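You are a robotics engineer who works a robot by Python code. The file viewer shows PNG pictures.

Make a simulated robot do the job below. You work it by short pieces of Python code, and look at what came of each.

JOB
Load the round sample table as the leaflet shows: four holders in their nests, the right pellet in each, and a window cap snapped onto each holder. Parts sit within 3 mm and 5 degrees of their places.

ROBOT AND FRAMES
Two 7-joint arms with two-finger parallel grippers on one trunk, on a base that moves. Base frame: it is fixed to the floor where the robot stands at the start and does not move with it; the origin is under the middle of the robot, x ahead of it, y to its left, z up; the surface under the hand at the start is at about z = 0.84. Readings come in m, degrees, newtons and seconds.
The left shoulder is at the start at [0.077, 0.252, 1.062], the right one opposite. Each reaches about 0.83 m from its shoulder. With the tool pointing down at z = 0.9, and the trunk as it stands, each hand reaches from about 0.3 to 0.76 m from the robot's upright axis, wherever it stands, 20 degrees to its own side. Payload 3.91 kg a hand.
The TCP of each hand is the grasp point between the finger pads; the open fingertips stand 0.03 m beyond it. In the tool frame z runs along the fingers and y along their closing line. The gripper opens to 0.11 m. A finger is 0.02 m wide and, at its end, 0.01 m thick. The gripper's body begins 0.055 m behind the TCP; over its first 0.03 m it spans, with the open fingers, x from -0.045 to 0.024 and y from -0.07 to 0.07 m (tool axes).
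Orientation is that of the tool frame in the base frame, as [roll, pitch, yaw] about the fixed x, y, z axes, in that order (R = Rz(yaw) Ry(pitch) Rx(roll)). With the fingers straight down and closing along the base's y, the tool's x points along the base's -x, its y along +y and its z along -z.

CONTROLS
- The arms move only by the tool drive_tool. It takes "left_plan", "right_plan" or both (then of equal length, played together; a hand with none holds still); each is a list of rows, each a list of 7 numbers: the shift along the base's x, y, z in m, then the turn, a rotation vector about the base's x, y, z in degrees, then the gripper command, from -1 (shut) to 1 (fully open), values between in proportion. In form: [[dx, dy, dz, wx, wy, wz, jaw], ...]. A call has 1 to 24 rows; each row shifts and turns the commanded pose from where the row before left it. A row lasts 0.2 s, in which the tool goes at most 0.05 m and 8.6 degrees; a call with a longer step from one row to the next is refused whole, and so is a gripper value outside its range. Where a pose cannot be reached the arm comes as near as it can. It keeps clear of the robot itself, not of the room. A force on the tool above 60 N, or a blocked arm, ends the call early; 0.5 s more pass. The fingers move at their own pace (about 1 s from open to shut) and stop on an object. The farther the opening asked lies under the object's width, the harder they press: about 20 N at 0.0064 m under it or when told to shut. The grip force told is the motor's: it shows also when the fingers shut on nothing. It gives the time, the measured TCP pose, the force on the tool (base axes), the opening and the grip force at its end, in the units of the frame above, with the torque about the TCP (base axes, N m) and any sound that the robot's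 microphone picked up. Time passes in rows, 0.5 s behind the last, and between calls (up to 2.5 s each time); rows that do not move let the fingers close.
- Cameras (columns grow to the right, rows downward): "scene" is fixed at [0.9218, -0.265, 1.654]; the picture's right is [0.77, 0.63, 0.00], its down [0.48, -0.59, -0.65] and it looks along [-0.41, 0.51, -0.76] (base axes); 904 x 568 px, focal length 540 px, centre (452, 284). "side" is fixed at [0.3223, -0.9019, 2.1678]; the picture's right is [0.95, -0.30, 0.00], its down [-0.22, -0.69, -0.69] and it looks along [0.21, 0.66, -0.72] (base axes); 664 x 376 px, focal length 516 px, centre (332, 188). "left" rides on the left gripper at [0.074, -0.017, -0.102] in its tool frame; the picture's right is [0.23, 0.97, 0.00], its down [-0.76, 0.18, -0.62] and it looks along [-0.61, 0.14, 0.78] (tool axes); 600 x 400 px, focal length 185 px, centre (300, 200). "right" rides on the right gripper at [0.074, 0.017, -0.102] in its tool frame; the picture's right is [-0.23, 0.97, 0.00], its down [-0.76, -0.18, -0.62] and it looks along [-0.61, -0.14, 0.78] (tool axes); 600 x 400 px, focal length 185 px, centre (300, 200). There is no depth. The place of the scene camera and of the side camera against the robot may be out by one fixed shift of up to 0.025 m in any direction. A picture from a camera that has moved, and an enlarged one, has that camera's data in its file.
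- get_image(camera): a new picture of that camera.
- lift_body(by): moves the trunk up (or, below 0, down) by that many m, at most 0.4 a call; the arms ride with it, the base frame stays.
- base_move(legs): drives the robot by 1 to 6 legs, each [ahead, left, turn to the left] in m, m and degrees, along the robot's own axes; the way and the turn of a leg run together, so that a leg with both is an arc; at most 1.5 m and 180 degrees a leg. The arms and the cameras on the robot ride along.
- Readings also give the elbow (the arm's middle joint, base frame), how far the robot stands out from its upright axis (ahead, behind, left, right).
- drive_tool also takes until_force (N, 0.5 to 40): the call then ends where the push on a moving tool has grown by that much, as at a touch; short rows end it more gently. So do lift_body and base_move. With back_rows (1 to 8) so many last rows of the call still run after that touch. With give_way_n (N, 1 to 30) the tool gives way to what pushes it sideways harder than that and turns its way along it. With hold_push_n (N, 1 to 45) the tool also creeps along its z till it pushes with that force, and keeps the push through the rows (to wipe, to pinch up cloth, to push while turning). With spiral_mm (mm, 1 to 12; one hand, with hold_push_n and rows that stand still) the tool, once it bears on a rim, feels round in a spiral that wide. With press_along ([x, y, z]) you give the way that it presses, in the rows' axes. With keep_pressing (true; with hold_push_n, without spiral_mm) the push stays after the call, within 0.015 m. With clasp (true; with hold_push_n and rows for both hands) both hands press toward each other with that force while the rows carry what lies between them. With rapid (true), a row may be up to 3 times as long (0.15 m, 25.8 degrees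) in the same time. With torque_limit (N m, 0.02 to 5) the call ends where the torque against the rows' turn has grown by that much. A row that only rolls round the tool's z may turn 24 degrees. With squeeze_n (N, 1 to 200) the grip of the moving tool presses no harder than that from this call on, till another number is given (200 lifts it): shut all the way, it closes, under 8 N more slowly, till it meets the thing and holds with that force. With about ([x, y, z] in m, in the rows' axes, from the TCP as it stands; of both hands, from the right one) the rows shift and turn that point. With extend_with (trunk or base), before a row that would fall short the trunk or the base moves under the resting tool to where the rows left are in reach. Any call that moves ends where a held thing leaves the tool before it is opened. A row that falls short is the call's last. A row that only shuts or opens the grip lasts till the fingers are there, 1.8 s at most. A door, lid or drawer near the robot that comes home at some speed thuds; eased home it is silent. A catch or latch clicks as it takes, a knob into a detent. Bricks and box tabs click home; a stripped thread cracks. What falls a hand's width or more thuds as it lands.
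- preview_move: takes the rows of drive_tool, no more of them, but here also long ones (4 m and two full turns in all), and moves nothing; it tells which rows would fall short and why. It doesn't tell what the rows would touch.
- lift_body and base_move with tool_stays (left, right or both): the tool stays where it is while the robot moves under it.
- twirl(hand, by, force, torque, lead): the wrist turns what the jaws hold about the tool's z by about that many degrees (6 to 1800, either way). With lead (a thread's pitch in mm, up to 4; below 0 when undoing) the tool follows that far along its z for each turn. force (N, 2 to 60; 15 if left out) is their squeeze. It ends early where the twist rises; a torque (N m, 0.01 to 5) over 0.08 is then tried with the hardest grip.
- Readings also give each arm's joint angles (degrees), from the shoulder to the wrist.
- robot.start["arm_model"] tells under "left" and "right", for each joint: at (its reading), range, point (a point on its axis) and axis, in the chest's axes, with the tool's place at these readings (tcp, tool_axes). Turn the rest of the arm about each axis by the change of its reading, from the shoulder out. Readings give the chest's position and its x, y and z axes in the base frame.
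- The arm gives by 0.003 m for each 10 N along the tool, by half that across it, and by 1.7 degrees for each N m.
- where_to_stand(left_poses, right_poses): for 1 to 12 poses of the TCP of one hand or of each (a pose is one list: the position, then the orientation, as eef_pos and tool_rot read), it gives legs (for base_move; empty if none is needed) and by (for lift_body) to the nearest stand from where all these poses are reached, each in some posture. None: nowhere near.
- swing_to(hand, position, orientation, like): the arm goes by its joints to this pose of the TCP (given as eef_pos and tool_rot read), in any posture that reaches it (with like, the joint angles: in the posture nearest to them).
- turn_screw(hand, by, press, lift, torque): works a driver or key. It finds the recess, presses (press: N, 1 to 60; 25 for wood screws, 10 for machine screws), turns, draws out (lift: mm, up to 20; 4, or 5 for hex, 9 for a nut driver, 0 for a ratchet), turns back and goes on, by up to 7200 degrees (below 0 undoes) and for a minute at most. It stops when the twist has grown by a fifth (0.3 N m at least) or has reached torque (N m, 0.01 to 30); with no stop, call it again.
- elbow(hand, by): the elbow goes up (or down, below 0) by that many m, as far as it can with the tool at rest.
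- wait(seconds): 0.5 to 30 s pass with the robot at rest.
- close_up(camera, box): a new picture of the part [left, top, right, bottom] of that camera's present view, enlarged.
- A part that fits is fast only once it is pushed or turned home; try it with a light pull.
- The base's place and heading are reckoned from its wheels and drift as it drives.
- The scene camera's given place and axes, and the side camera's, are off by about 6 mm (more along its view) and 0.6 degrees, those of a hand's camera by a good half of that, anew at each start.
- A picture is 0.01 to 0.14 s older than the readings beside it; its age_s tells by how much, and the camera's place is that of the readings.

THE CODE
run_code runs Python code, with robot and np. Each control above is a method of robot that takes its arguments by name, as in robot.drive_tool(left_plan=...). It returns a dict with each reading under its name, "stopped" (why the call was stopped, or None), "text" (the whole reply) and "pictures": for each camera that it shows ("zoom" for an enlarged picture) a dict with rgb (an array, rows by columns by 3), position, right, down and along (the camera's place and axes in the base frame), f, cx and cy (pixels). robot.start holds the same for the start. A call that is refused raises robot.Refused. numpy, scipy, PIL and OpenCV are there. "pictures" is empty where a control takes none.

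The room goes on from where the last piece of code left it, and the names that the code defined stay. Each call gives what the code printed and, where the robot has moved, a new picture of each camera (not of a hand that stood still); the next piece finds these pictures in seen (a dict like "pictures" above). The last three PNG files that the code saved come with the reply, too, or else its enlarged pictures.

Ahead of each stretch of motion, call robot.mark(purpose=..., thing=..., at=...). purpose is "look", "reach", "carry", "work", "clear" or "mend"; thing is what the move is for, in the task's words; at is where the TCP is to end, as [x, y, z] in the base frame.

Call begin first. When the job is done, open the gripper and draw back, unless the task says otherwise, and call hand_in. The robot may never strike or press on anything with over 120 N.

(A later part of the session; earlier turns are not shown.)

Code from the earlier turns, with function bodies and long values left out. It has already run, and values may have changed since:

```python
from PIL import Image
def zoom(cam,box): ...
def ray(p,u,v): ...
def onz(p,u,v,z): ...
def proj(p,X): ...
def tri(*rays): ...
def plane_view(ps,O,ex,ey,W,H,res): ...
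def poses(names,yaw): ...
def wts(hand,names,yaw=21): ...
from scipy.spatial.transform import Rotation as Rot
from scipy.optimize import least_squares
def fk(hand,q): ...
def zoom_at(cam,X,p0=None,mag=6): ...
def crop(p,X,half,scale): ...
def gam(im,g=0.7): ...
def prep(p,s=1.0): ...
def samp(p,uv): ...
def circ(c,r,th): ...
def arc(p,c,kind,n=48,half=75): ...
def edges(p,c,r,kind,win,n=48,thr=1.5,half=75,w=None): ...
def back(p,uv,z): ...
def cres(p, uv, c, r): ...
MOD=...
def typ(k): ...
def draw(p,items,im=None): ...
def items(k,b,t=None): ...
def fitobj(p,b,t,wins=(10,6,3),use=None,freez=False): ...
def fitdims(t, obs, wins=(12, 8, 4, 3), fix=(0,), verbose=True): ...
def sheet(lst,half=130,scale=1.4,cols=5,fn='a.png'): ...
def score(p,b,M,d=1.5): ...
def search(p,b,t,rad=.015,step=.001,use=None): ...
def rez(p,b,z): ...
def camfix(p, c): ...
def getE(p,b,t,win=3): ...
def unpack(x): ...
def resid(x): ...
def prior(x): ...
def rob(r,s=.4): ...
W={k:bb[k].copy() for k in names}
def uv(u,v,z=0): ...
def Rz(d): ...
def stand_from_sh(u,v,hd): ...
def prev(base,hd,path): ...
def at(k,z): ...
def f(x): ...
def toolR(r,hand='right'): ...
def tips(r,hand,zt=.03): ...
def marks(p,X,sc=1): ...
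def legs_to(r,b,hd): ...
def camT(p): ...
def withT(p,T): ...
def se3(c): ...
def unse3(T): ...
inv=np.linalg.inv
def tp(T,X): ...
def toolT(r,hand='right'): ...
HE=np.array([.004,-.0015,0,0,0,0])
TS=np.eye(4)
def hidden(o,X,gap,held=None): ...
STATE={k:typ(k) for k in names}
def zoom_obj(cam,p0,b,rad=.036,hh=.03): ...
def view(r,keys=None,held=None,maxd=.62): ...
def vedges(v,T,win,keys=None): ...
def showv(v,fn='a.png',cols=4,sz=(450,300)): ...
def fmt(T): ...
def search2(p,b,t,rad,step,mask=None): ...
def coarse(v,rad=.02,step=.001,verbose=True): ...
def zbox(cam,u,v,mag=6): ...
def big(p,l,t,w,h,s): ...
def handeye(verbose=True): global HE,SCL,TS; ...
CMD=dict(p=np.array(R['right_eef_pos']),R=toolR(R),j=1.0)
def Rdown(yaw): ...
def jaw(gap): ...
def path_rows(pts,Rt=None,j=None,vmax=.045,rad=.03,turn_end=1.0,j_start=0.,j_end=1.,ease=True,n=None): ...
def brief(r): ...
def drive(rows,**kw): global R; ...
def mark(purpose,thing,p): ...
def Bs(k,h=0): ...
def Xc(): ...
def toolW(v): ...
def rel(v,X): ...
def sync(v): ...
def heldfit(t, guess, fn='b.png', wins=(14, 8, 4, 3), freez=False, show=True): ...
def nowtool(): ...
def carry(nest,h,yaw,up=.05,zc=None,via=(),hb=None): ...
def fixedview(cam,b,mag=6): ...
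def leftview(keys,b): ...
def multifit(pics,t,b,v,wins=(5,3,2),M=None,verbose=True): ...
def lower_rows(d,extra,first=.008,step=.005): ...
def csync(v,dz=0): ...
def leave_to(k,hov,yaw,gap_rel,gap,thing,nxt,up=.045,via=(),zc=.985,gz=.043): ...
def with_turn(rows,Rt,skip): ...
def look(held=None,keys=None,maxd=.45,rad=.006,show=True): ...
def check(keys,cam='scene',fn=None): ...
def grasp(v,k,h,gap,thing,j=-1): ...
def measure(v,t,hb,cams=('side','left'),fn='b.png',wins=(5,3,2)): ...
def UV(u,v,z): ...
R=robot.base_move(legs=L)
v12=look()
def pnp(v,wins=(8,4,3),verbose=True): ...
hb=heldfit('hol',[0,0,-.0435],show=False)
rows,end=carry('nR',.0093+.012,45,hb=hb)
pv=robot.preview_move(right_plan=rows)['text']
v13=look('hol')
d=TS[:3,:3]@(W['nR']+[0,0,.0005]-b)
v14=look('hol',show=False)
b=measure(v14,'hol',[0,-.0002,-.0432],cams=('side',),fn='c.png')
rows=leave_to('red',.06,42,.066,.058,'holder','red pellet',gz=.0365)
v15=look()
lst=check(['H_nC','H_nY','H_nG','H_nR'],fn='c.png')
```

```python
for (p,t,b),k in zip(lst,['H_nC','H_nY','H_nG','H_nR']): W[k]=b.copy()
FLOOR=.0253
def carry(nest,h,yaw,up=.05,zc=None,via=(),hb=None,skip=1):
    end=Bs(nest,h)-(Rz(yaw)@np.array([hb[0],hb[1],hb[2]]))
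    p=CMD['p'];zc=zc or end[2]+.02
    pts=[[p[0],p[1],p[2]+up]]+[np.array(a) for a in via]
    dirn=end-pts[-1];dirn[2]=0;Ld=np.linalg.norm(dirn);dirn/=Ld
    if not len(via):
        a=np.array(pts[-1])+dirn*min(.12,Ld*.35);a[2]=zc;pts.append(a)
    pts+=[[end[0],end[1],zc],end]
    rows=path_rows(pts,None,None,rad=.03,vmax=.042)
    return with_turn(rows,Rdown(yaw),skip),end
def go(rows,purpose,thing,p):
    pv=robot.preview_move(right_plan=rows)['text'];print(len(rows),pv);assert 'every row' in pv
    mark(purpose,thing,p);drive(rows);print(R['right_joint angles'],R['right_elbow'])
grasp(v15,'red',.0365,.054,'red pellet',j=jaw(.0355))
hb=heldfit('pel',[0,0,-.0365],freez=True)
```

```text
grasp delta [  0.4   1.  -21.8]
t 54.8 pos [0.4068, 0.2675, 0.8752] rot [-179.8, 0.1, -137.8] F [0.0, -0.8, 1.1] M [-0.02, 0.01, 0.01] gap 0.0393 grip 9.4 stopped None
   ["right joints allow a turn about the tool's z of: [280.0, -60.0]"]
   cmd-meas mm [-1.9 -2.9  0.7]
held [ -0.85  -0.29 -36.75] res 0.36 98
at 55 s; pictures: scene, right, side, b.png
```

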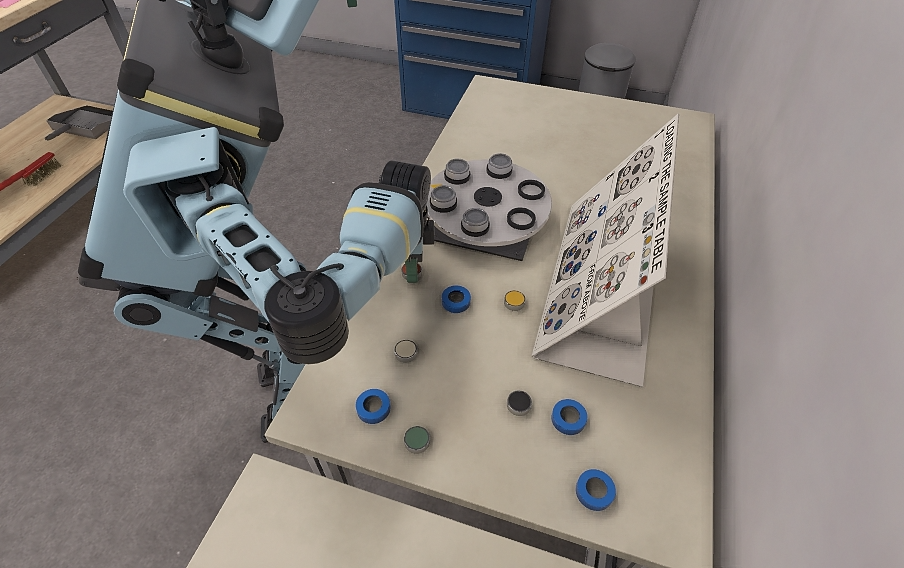

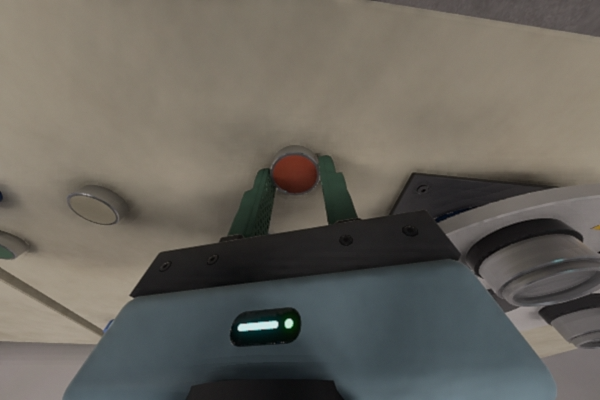

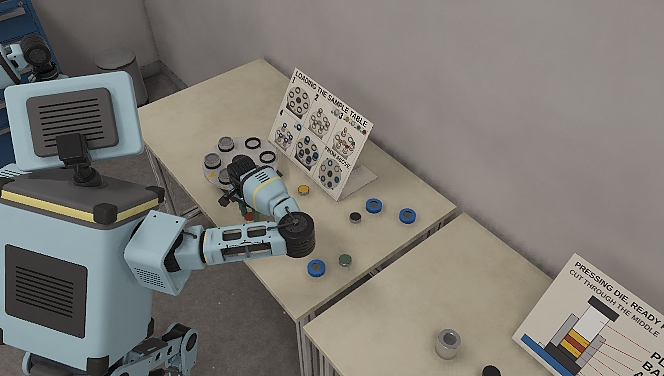

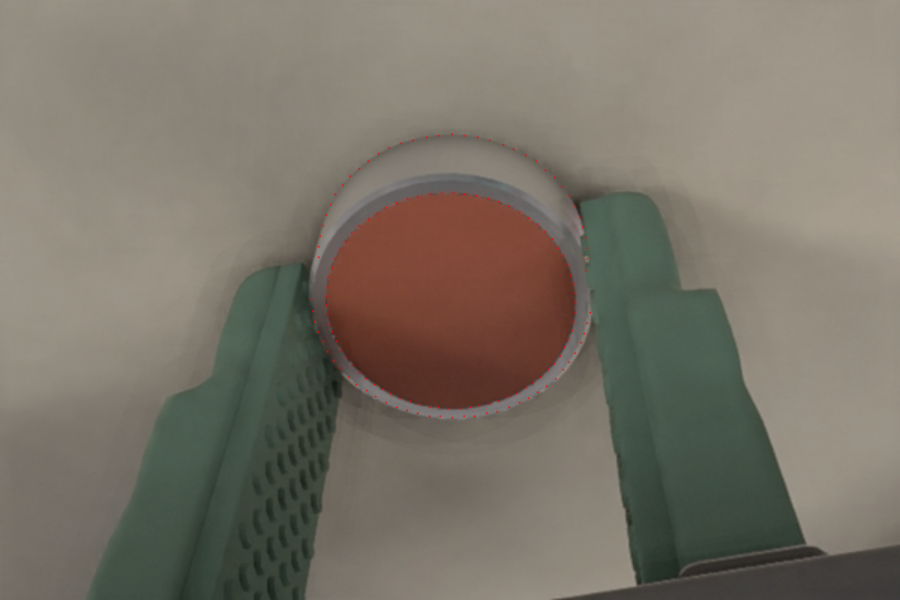

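```python
rows,end=carry('H_nR',.040,45,hb=hb,up=.06)
go(rows,'carry','red pellet',end-[0,0,.040-FLOOR])
v16=look('pel');csync(v16)
b=measure(v16,'pel',hb,cams=('side',));d=TS[:3,:3]@(W['H_nR']+[0,0,FLOOR]-b);print(d*1e3)
```

```text
8 every row is in reach
t 56.9 pos [0.3593, 0.4184, 0.9744] rot [-179.9, 0.0, -135.1] F [-0.5, 0.0, -0.1] M [0.01, 0.01, -0.01] gap 0.0387 grip 9.3 stopped None
   ["right joints allow a turn about the tool's z of: [280.0, -60.0]"]
   cmd-meas mm [-1.1 -2.7 -0.6]
[134.1, 41.1, -87.8, 104.2, -78.9, 97.6, -104.7] [0.4856, 0.1412, 1.1162]
{'cap1': [0.0, 1.0], 'yellow': [1.0, 1.0], 'cream': [1.0, 1.0], 'H_nY': [1.0, 1.0], 'H_nR': [1.0, 1.0]}
pnp {'cap1': (60, 0.4), 'yellow': (60, 0.5), 'cream': (44, 0.7), 'H_nY': (55, 0.3), 'H_nR': (35, 0.2)}
model-cmd mm [-0.   0.7  0.5] rot [-0.1  -0.09  0.03]
multi: in tool [ -0.95  -0.25 -36.64] res 0.26 166
[  0.03480174  -0.59859583 -15.29411859]
at 57 s; pictures: scene, right, side, a.png, b.png
```

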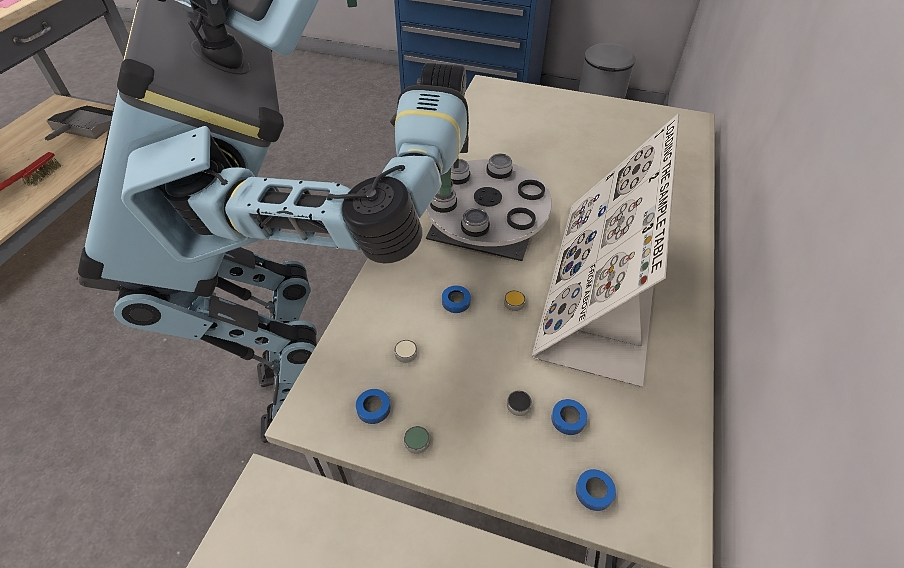

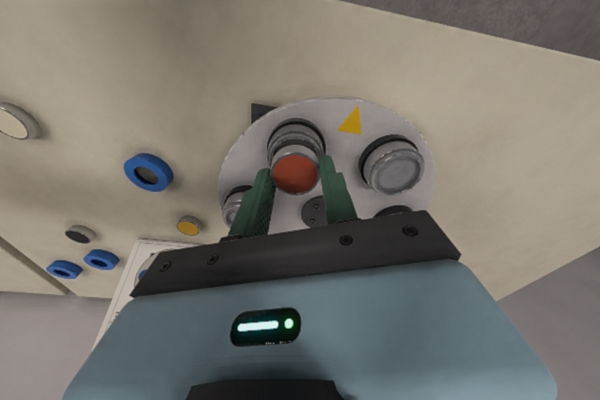

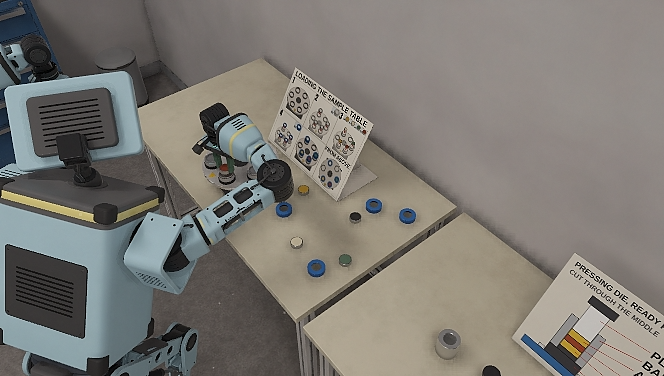

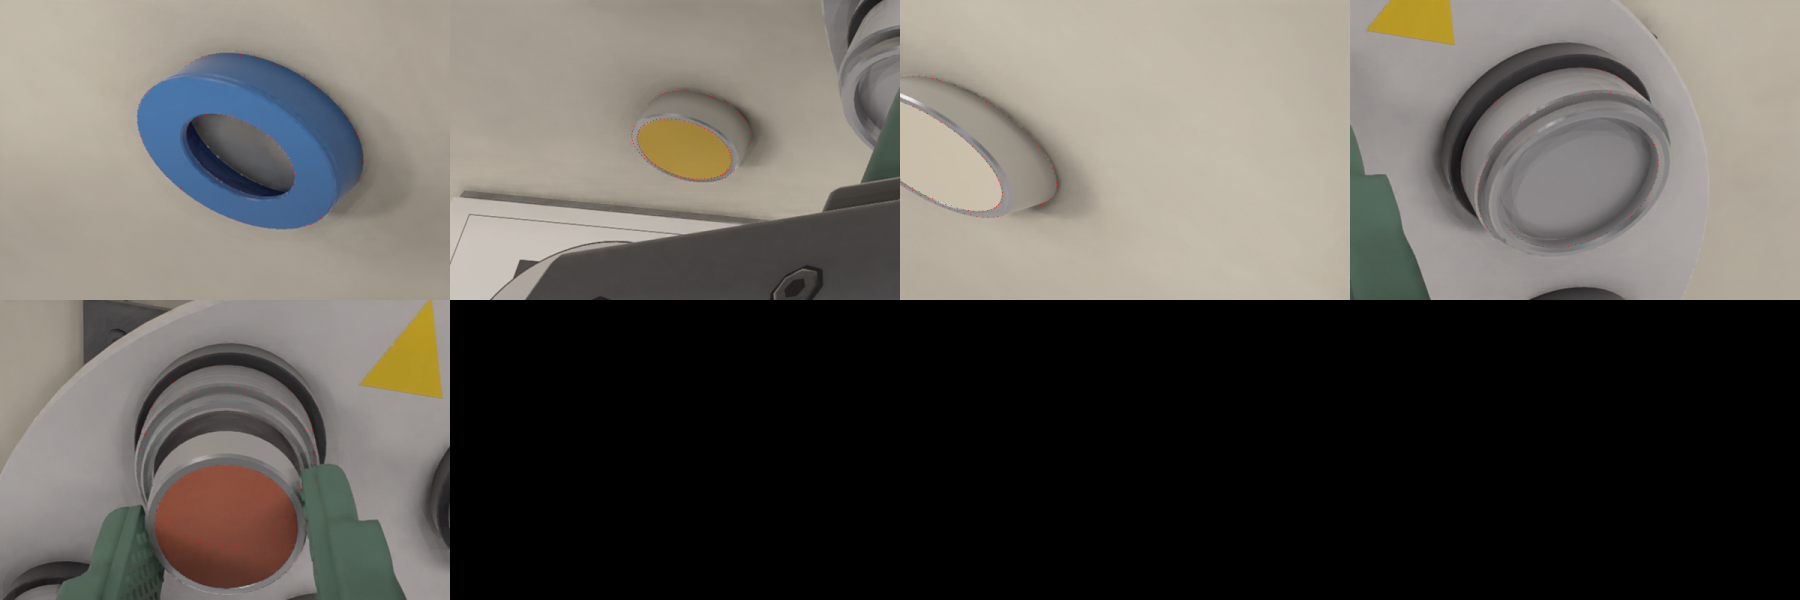

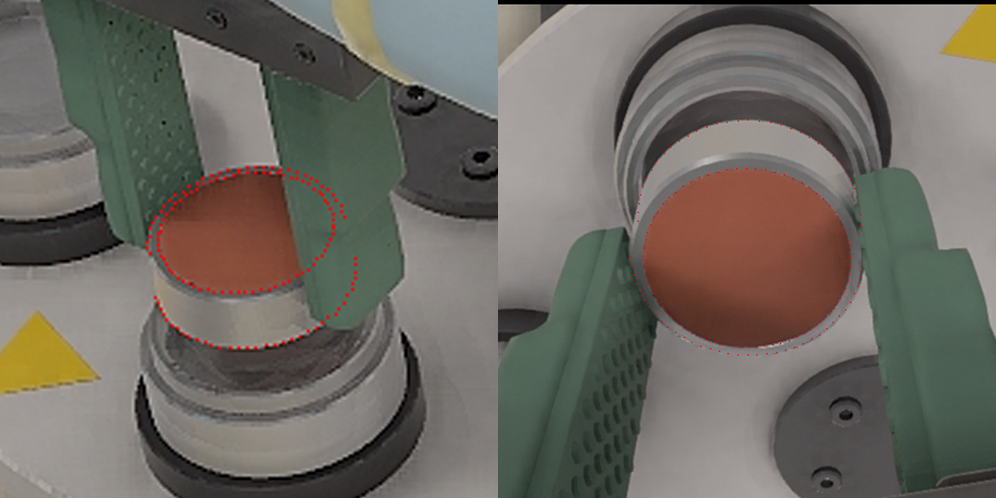

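```python
mark('carry','red pellet',CMD['p']+d)
drive(lower_rows(d,.0008,first=.005,step=.004),until_force=5)
v17=look('pel',show=False);b=measure(v17,'pel',hb,cams=('side',),fn='c.png');print(((b-W['H_nR'])*1e3).round(2))
```

```text
t 58.6 pos [0.3605, 0.4185, 0.9597] rot [-179.8, 0.0, -134.9] F [0.8, 0.3, 0.4] M [-0.01, 0.01, 0.03] gap 0.0387 grip 9.4 stopped stopped in row 4 (right hand): the force on the tool changed by as much as was asked; the commanded pose now lies on the row's line, as far along as the tool got
   ["right joints allow a turn about the tool's z of: [280.0, -60.0]", "stopped in row 4 (right hand): the force on the tool changed by as much as was asked; the commanded pose now lies on the row's line, as far along as the tool got"]
{'cap1': [-0.0, 3.0], 'yellow': [-1.0, 3.0], 'H_nY': [1.0, 1.0]}
pnp {'cap1': (60, 0.5), 'yellow': (39, 0.6), 'H_nY': (52, 0.3)}
multi: in tool [ -0.9   -0.23 -36.58] res 0.54 168
[ 0.18  0.7  26.41]
at 59 s; pictures: scene, right, side, c.png
```

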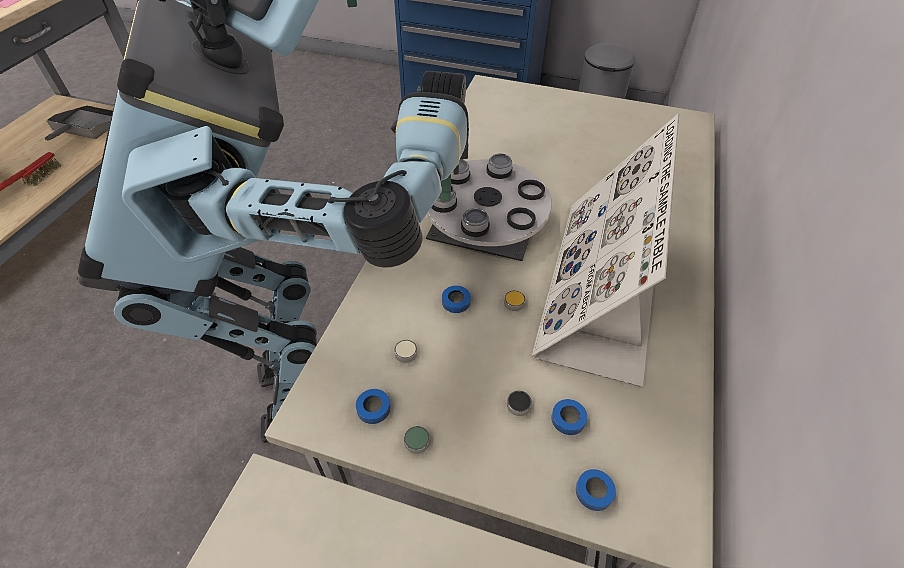

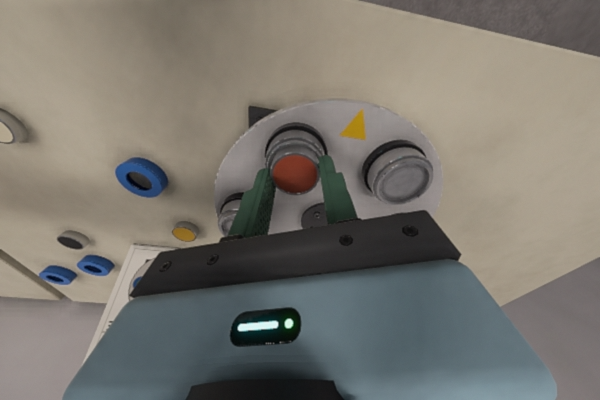

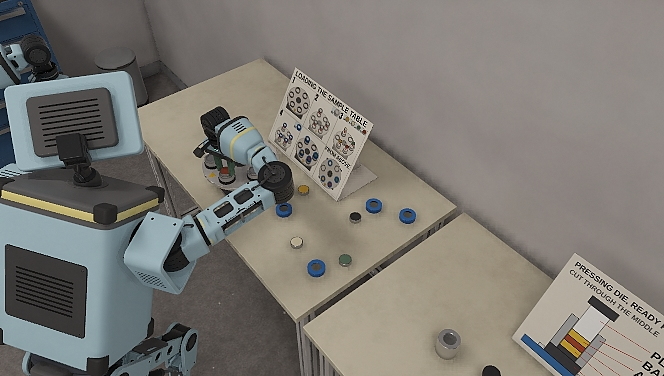

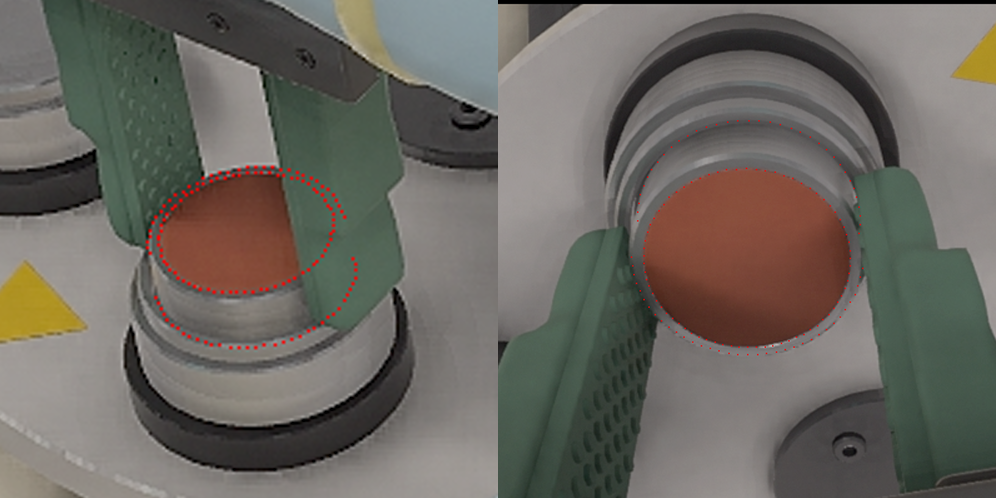

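```python
csync(v17)
rows=leave_to('yellow',.06,33,.054,.058,'red pellet','yellow pellet',up=.035,zc=.99,gz=.0365)
v18=look();csync(v18)
def seat(k,t,h0,cams=('scene','side'),fn='c.png',M=None):
    M=M or MOD[t];b=W[k]+[0,0,h0];pics=[fixedview(c,b) for c in cams]
    for win in (5,3,2):
        E=[(p,edges(p,b+[0,0,h],r,kind,win,n=64,w=w),r,h) for p in pics for r,h,kind,w in M]
        s=least_squares(lambda x:np.concatenate([cres(p,e,x+[0,0,h],r) for p,e,r,h in E if len(e)]),b,loss='soft_l1',f_scale=.5,x_scale=.001);b=s.x
    print(k,t,((b-W[k])*1e3).round(2),np.median(abs(s.fun)).round(2),len(s.fun))
    ims=[crop({**p,'rgb':draw(p,[(b+[0,0,h],r,kind) for r,h,kind,w in M])},b,h_,250/h_)[:498,:498] for p,h_ in zip(pics,[120 if c=='scene' else 85 for c in cams])]
    if fn: Image.fromarray(np.hstack(ims)).save(fn)
    return b,np.hstack(ims)
b,_=seat('H_nR','pel',FLOOR,M=MOD['pel'][:2])
```

```text
model-cmd mm [-2.1 -2.   0.4] rot [-0.16 -0.08  0.07]
t 59.1 pos [0.3605, 0.4184, 0.9597] rot [-179.8, 0.0, -134.9] F [-1.5, 0.3, 0.2] M [0.02, -0.01, 0.04] gap 0.0538 grip 0.1 stopped None
   ["right joints allow a turn about the tool's z of: [280.0, -60.0]"]
   cmd-meas mm [-2.1 -1.9  0.4]
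9 every row is in reach
t 61.4 pos [0.6071, 0.3394, 0.8979] rot [-180.0, 0.2, -146.9] F [-0.4, -0.1, 0.0] M [0.0, 0.03, -0.03] gap 0.0576 grip 0.1 stopped None
   ["right joints allow a turn about the tool's z of: [300.0, -30.0]"]
   cmd-meas mm [-1.5 -1.9  1.4]
[126.0, 58.7, -91.4, 79.7, -88.6, 92.2, -135.7] [0.5105, 0.0467, 1.0792]
{'yellow': [1.0, 1.0], 'black': [1.0, 1.0], 'n4': [2.0, 0.0]}
pnp {'yellow': (77, 0.5), 'black': (70, 0.6), 'n4': (39, 0.6)}
model-cmd mm [ 0.7 -0.1 -0.7] rot [-0.05 -0.18  0.16]
H_nR pel [ 0.43  0.65 26.55] 0.41 160
at 61 s; pictures: scene, right, side, a.png, c.png
```

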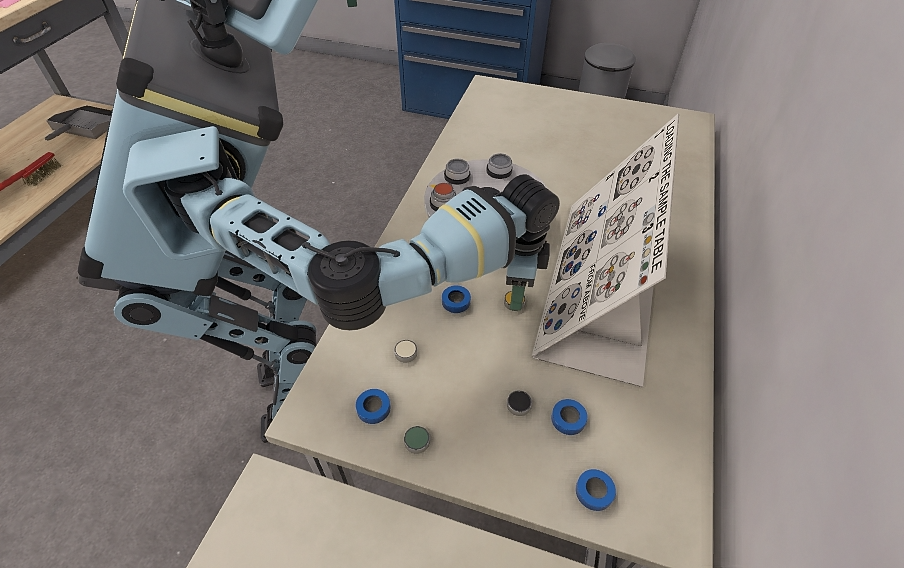

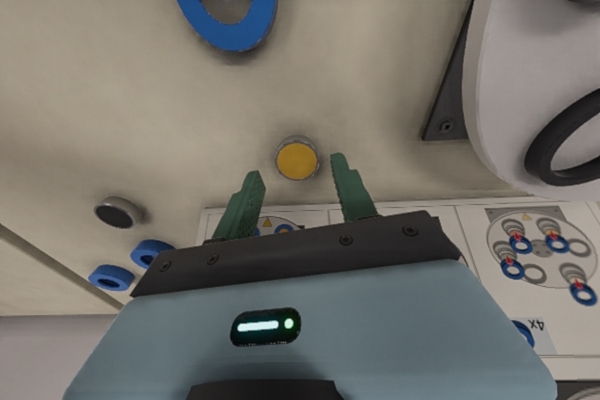

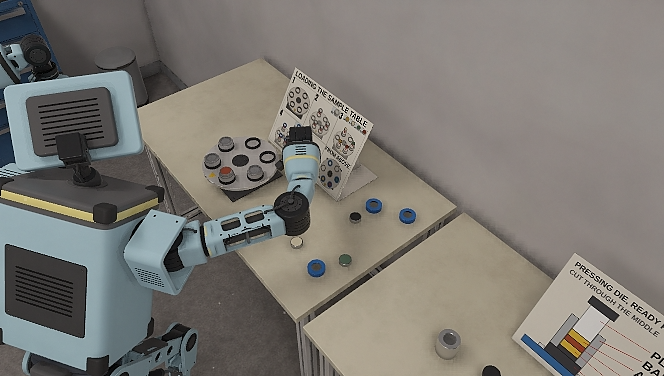

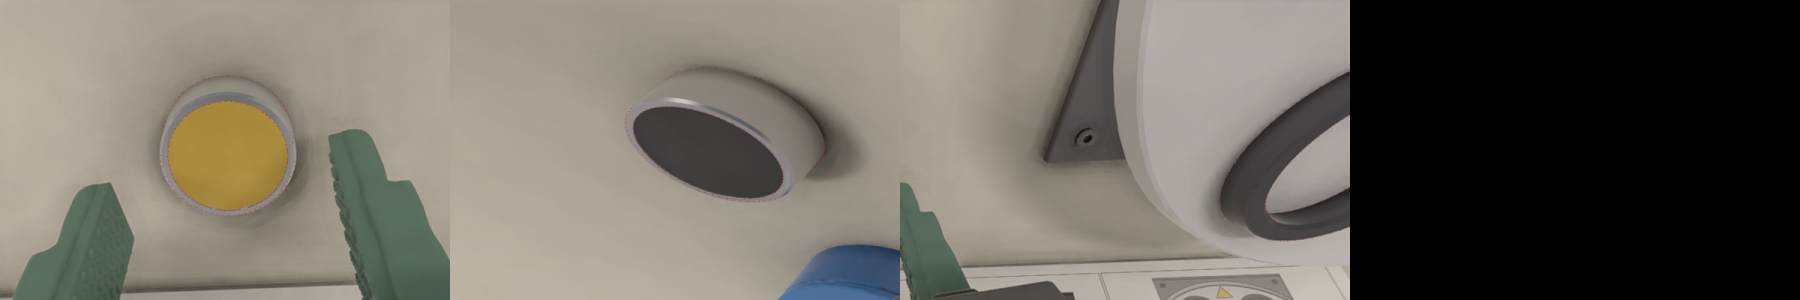

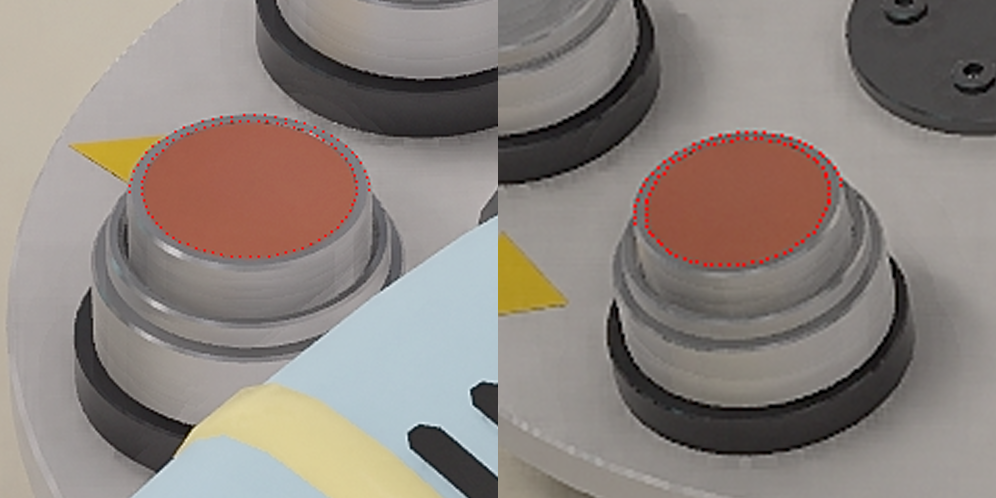

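```python
def tiltfit(pics,c,circles,wins=(3,2,2)):
    x=np.concatenate([c,[0,0]])
    def pts(x,r,h,th):
        Rm=Rot.from_rotvec([x[3],x[4],0]).as_matrix();return x[:3]+circ([0,0,h],r,th)@Rm.T
    E=[(p,edges(p,c+[0,0,h],r,kind,wins[0],n=96,w=w),r,h) for p in pics for r,h,kind,w in circles]
    def f(x):
        o=[]
        for p,e,r,h in E:
            if not len(e): continue
            X=back(p,e,c[2]+h);th=np.arctan2(X[:,1]-x[1],X[:,0]-x[0]);q=proj(p,pts(x,r,h,th));t=proj(p,pts(x,r,h,th+1e-3))-q
            nr=np.stack([t[:,1],-t[:,0]],-1);nr/=np.linalg.norm(nr,axis=1)[:,None];o.append(((e-q)*nr).sum(1))
        return np.concatenate(o)
    s=least_squares(f,x,loss='soft_l1',f_scale=.4,x_scale=[.001]*3+[.01]*2)
    return s.x[:3],np.degrees(s.x[3:]),np.median(abs(s.fun))
for k,bq in (('red in holder',b),('cream on bench',W['cream']),('green on bench',W['green'])):
    pics=[fixedview(c,bq) for c in('scene','side')]
    c,tl,e=tiltfit(pics,bq,[MOD['pel'][0]]);print(k,((c-bq)*1e3).round(2),tl.round(2),round(e,2))
bh_,_=seat('H_nR','hol',0,M=MOD['hol'][1:],fn=None)
bh_,_=seat('H_nY','hol',0,fn=None)
# floor edge of empty holders
for k in ('H_nY','H_nC'):
    for cam in ('scene','side'):
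        p=fixedview(cam,W[k]+[0,0,.015]);th=arc(p,W[k],'far',16,30);hs=np.arange(.023,.031,.0005)
        print(k,cam,[(round(h*1e3,1),int(samp(p,proj(p,circ(W[k]+[0,0,h],.02055,th))).mean())) for h in hs.tolist()])
```

```text
red in holder [-0.23  0.52  0.41] [3.27 1.59] 0.86
cream on bench [ 0.05  0.15 -0.33] [-0.01 -0.33] 0.17
green on bench [ 0.46  0.84 -0.24] [ 2.8  -1.88] 0.65
H_nR hol [ 0.26 -0.38  0.97] 0.34 101
H_nY hol [ 0.15 -0.12  0.14] 0.25 183
H_nY scene [(23.0, 74), (23.5, 70), (24.0, 65), (24.5, 62), (25.0, 61), (25.5, 59), (26.0, 59), (26.5, 61), (27.0, 64), (27.5, 67), (28.0, 70), (28.5, 74), (29.0, 86), (29.5, 102), (30.0, 110), (30.5, 110)]
H_nY side [(23.0, 65), (23.5, 63), (24.0, 61), (24.5, 61), (25.0, 60), (25.5, 58), (26.0, 56), (26.5, 55), (27.0, 56), (27.5, 58), (28.0, 61), (28.5, 65), (29.0, 71), (29.5, 78), (30.0, 84), (30.5, 87)]
H_nC scene [(23.0, 73), (23.5, 70), (24.0, 66), (24.5, 64), (25.0, 64), (25.5, 60), (26.0, 59), (26.5, 62), (27.0, 64), (27.5, 67), (28.0, 70), (28.5, 75), (29.0, 87), (29.5, 104), (30.0, 111), (30.5, 111)]
H_nC side [(23.0, 69), (23.5, 68), (24.0, 67), (24.5, 67), (25.0, 65), (25.5, 61), (26.0, 58), (26.5, 56), (27.0, 57), (27.5, 59), (28.0, 62), (28.5, 67), (29.0, 73), (29.5, 81), (30.0, 87), (30.5, 91)]
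at 61 s; pictures: 399_zoom.png, 400_zoom.png, 401_zoom.png
```

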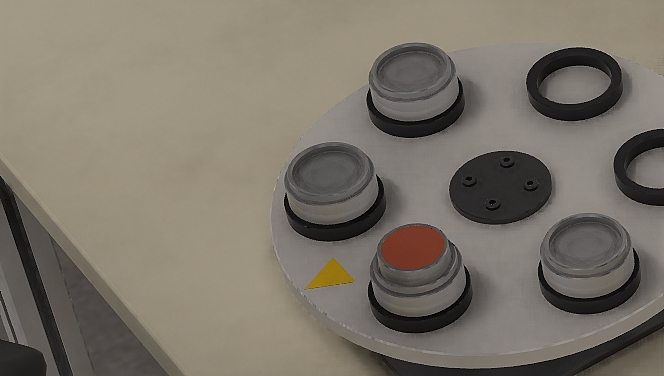

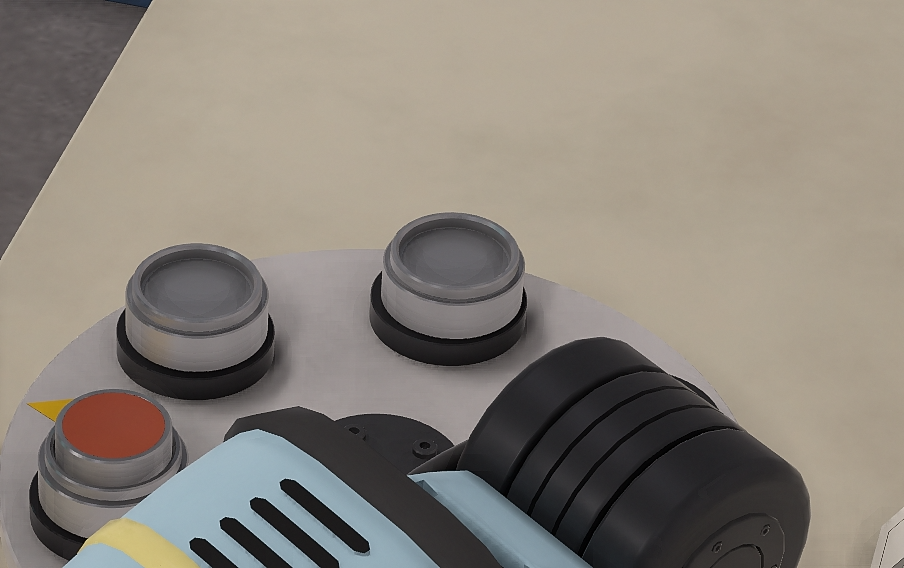

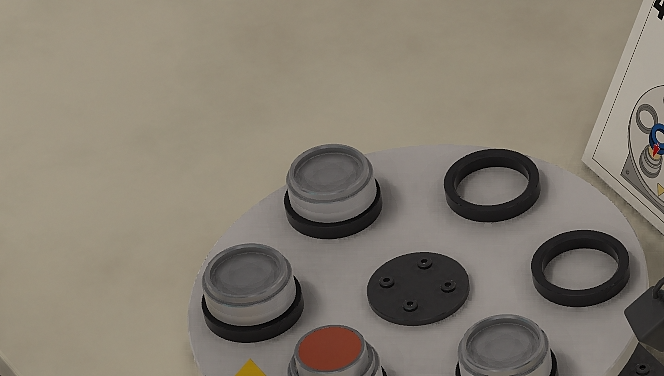

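```python
CW={'red':[-1,.5,.5],'green':[1,-1.4,.4],'yellow':[-.6,-.4,1],'cream':[-1,-1,-.5]}
def pelcheck(name,col,bq,ref=None):
    pics=[fixedview(c,bq) for c in('scene','side')];c=bq.copy()
    for win in (4,3):
        c,tl,e=tiltfit(pics,c,[[MOD['pel'][0][0],MOD['pel'][0][1],'full',CW[col]]],wins=(win,))
    print(name,((c-(bq if ref is None else ref))*1e3).round(2),'tilt',tl.round(2),round(e,2));return c
pelcheck('red','red',b,W['H_nR']);pelcheck('green','green',W['green']);pelcheck('cream','cream',W['cream'])
p=fixedview('scene',b);q=fixedview('side',b)
Image.fromarray(np.hstack([gam(crop(p,b,100,4)),gam(crop(q,b,66.667,6))[:800,:800]])).save('a.png')
```

```text
red [ 0.38  0.77 26.13] tilt [-0.11 -0.1 ] 0.2
green [ 0.16  0.09 -0.18] tilt [-0.34 -0.21] 0.18
cream [ 0.07  0.13 -0.31] tilt [-0.08 -0.36] 0.16
at 61 s; pictures: a.png
```

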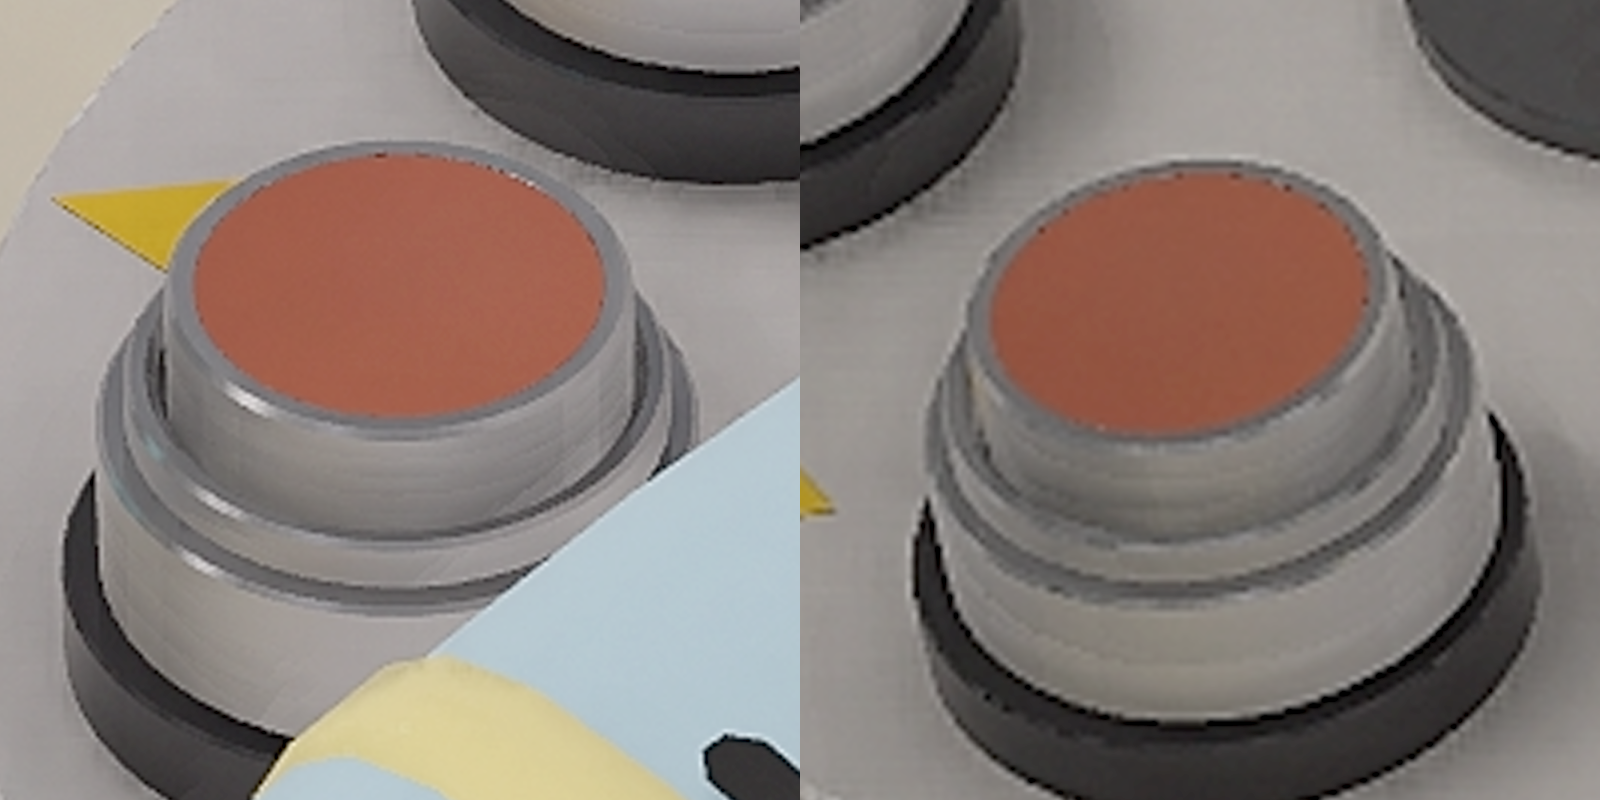

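```python
FLOOR=.0263
MOD['holp']=[MOD['hol'][1],MOD['hol'][2]]
for c_,w_ in CW.items(): MOD['p_'+c_]=[[MOD['pel'][0][0],MOD['pel'][0][1],'full',w_]]
STATE['H_nR']='holp'
def pellet_over(v,col,nest,yaw,up=.07):
    grasp(v,col,.0365,.054,col+' pellet',j=jaw(.0355))
    assert abs(R['right_finger_gap']-.039)<.002
    hb=heldfit('pel',[0,0,-.0365],freez=True,show=False)
    rows,end=carry(nest,.040,yaw,hb=hb,up=up)
    go(rows,'carry',col+' pellet',end-[0,0,.040-FLOOR])
    v=look('pel');csync(v)
    b=measure(v,'pel',hb,cams=('side',));d=TS[:3,:3]@(W[nest]+[0,0,FLOOR]-b);print('d',(d*1e3).round(2))
    return hb,d
hb,d=pellet_over(v18,'yellow','H_nY',50)
```

```text
grasp delta [ -0.7   0.1 -22.8]
t 63.2 pos [0.6054, 0.3388, 0.8769] rot [-180.0, 0.2, -146.9] F [-0.2, 0.7, -0.5] M [0.03, -0.05, 0.02] gap 0.0391 grip 9.2 stopped None
   ["right joints allow a turn about the tool's z of: [300.0, -30.0]"]
   cmd-meas mm [ 0.2 -1.3 -1.1]
held [  1.22  -0.26 -37.59] res 0.53 113
12 every row is in reach
t 65.9 pos [0.3212, 0.5063, 0.9747] rot [-179.9, 0.2, -130.1] F [1.0, 0.4, -0.8] M [0.04, 0.03, 0.0] gap 0.0391 grip 9.6 stopped None
   ["right joints allow a turn about the tool's z of: [300.0, -60.0]"]
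   cmd-meas mm [-2.2 -2.2 -0.1]
[132.7, 24.5, -87.0, 86.5, -81.2, 98.0, -110.7] [0.4373, 0.2254, 1.12]
{'cap1': [3.0, 0.0], 'H_nY': [3.0, 1.0], 'H_nG': [4.0, 1.0], 'H_nR': [3.0, 1.0]}
pnp {'cap1': (60, 0.5), 'H_nY': (31, 0.4), 'H_nG': (57, 0.4), 'H_nR': (39, 1.3)}
model-cmd mm [-0.4  0.6  0.2] rot [-0.13 -0.24 -0.03]
multi: in tool [  1.03  -0.19 -37.43] res 0.37 185
d [  0.45  -0.45 -14.06]
at 66 s; pictures: scene, right, side, a.png, b.png
```

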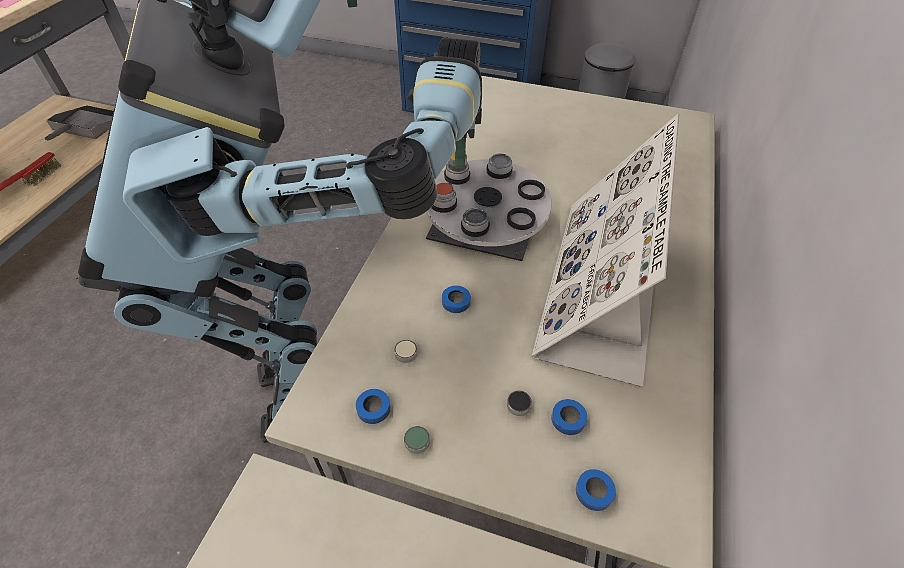

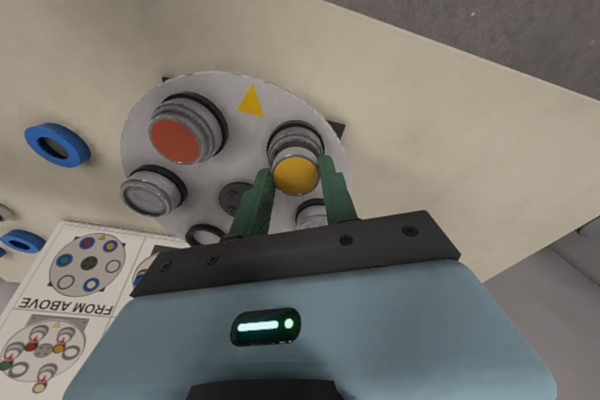

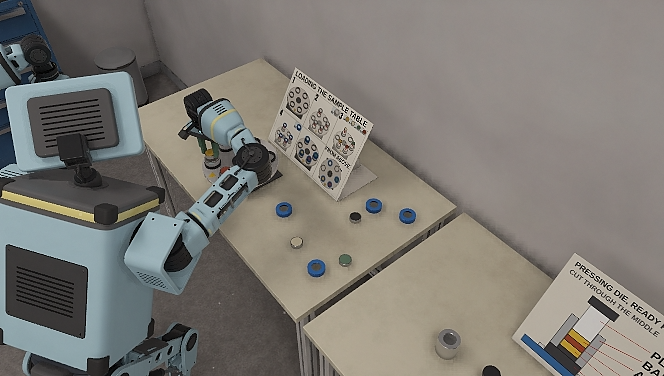

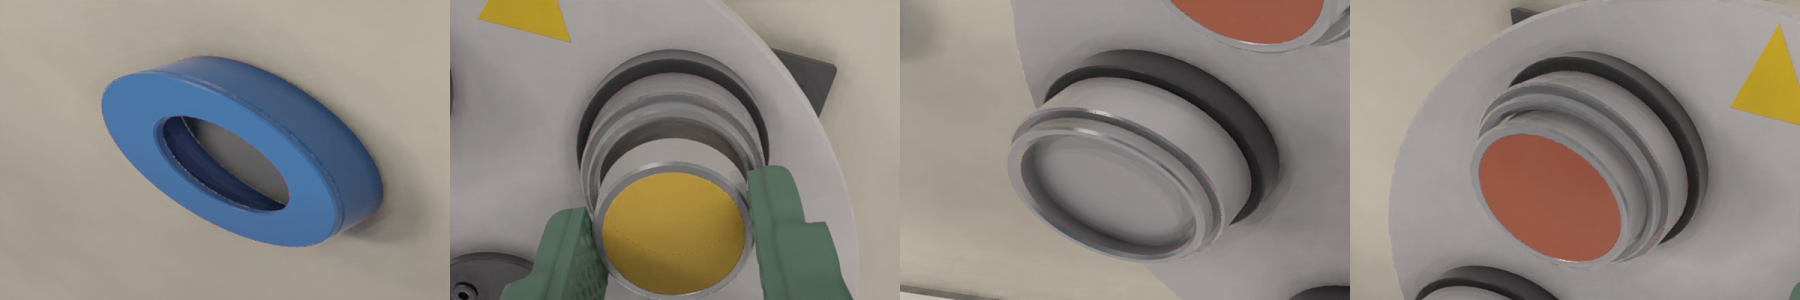

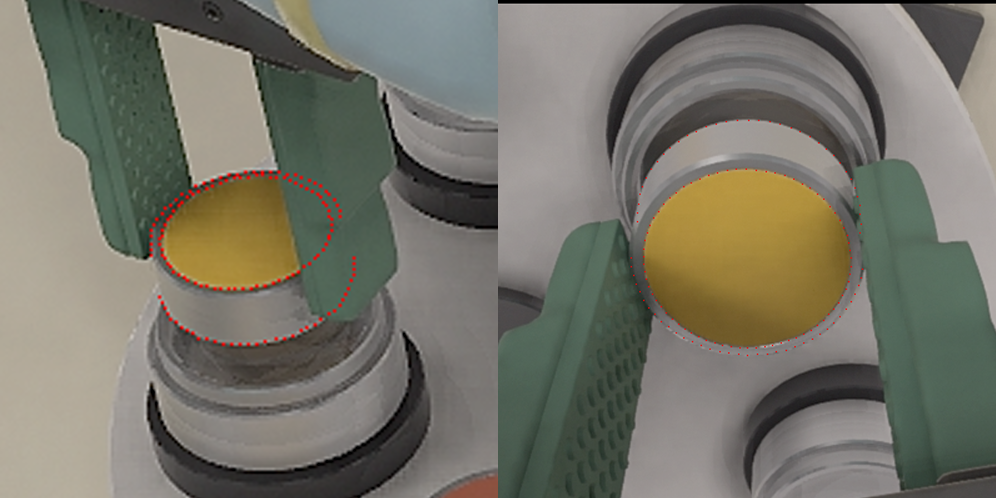

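```python
def pellet_in(col,nest,hb,d):
    mark('carry',col+' pellet',CMD['p']+d)
    drive(lower_rows(d,.0008,first=.005,step=.004),until_force=5)
    v=look('pel',show=False);b=measure(v,'pel',hb,cams=('side',),fn='b.png');e=(b-W[nest])*1e3;print('in holder',e.round(2))
    assert e[2]<27.5
    csync(v);STATE[nest]='holp';return b
b=pellet_in('yellow','H_nY',hb,d)
rows=leave_to('cream',.06,33,.054,.058,'yellow pellet','cream pellet',up=.035,zc=.995,gz=.0365)
v19=look();csync(v19)
pelcheck('yellow','yellow',b,W['H_nY'])
```

```text
t 67.0 pos [0.3193, 0.5068, 0.9607] rot [-179.9, 0.3, -130.1] F [0.1, -0.5, 1.5] M [0.01, 0.01, 0.06] gap 0.0391 grip 9.6 stopped None
   ["right joints allow a turn about the tool's z of: [300.0, -60.0]"]
   cmd-meas mm [-0.3 -2.5 -0.7]
{'cap1': [2.0, 2.0], 'H_nY': [3.0, 0.0], 'H_nG': [1.0, 1.0], 'H_nR': [2.0, 1.0]}
pnp {'cap1': (60, 0.5), 'H_nY': (23, 0.7), 'H_nG': (51, 0.3), 'H_nR': (38, 1.5)}
multi: in tool [  1.03  -0.18 -37.23] res 0.45 176
in holder [-0.65 -0.07 26.68]
model-cmd mm [-0.6 -0.1  1. ] rot [-0.14 -0.2   0.03]
t 67.6 pos [0.3199, 0.5053, 0.9588] rot [-179.9, 0.3, -130.1] F [0.0, -0.2, 0.6] M [0.05, -0.05, -0.01] gap 0.0539 grip 0.1 stopped None
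   ["right joints allow a turn about the tool's z of: [300.0, -60.0]"]
   cmd-meas mm [-1.5 -1.1  2.1]
13 every row is in reach
t 70.7 pos [0.5309, 0.1199, 0.8974] rot [-179.9, 0.2, -147.2] F [-0.3, -0.3, -1.1] M [-0.02, -0.01, -0.03] gap 0.0574 grip 0.1 stopped None
   ["right joints allow a turn about the tool's z of: [300.0, -30.0]"]
   cmd-meas mm [-2.1 -0.9  1.9]
[129.8, 99.3, -91.7, 121.8, -88.2, 95.5, -134.0] [0.44, -0.1756, 1.0564]
{'cap1': [-1.0, 0.0], 'cream': [-1.0, 1.0], 'cap2': [-2.0, 1.0], 'green': [-2.0, 1.0]}
pnp {'cap1': (32, 0.4), 'cream': (77, 0.6), 'cap2': (60, 0.3), 'green': (72, 0.6)}
model-cmd mm [ 0.5 -1.1 -0.2] rot [ 0.05 -0.16 -0.  ]
yellow [-0.33  0.11 26.23] tilt [-0.22 -0.1 ] 0.14
at 71 s; pictures: scene, right, side, b.png, a.png
```

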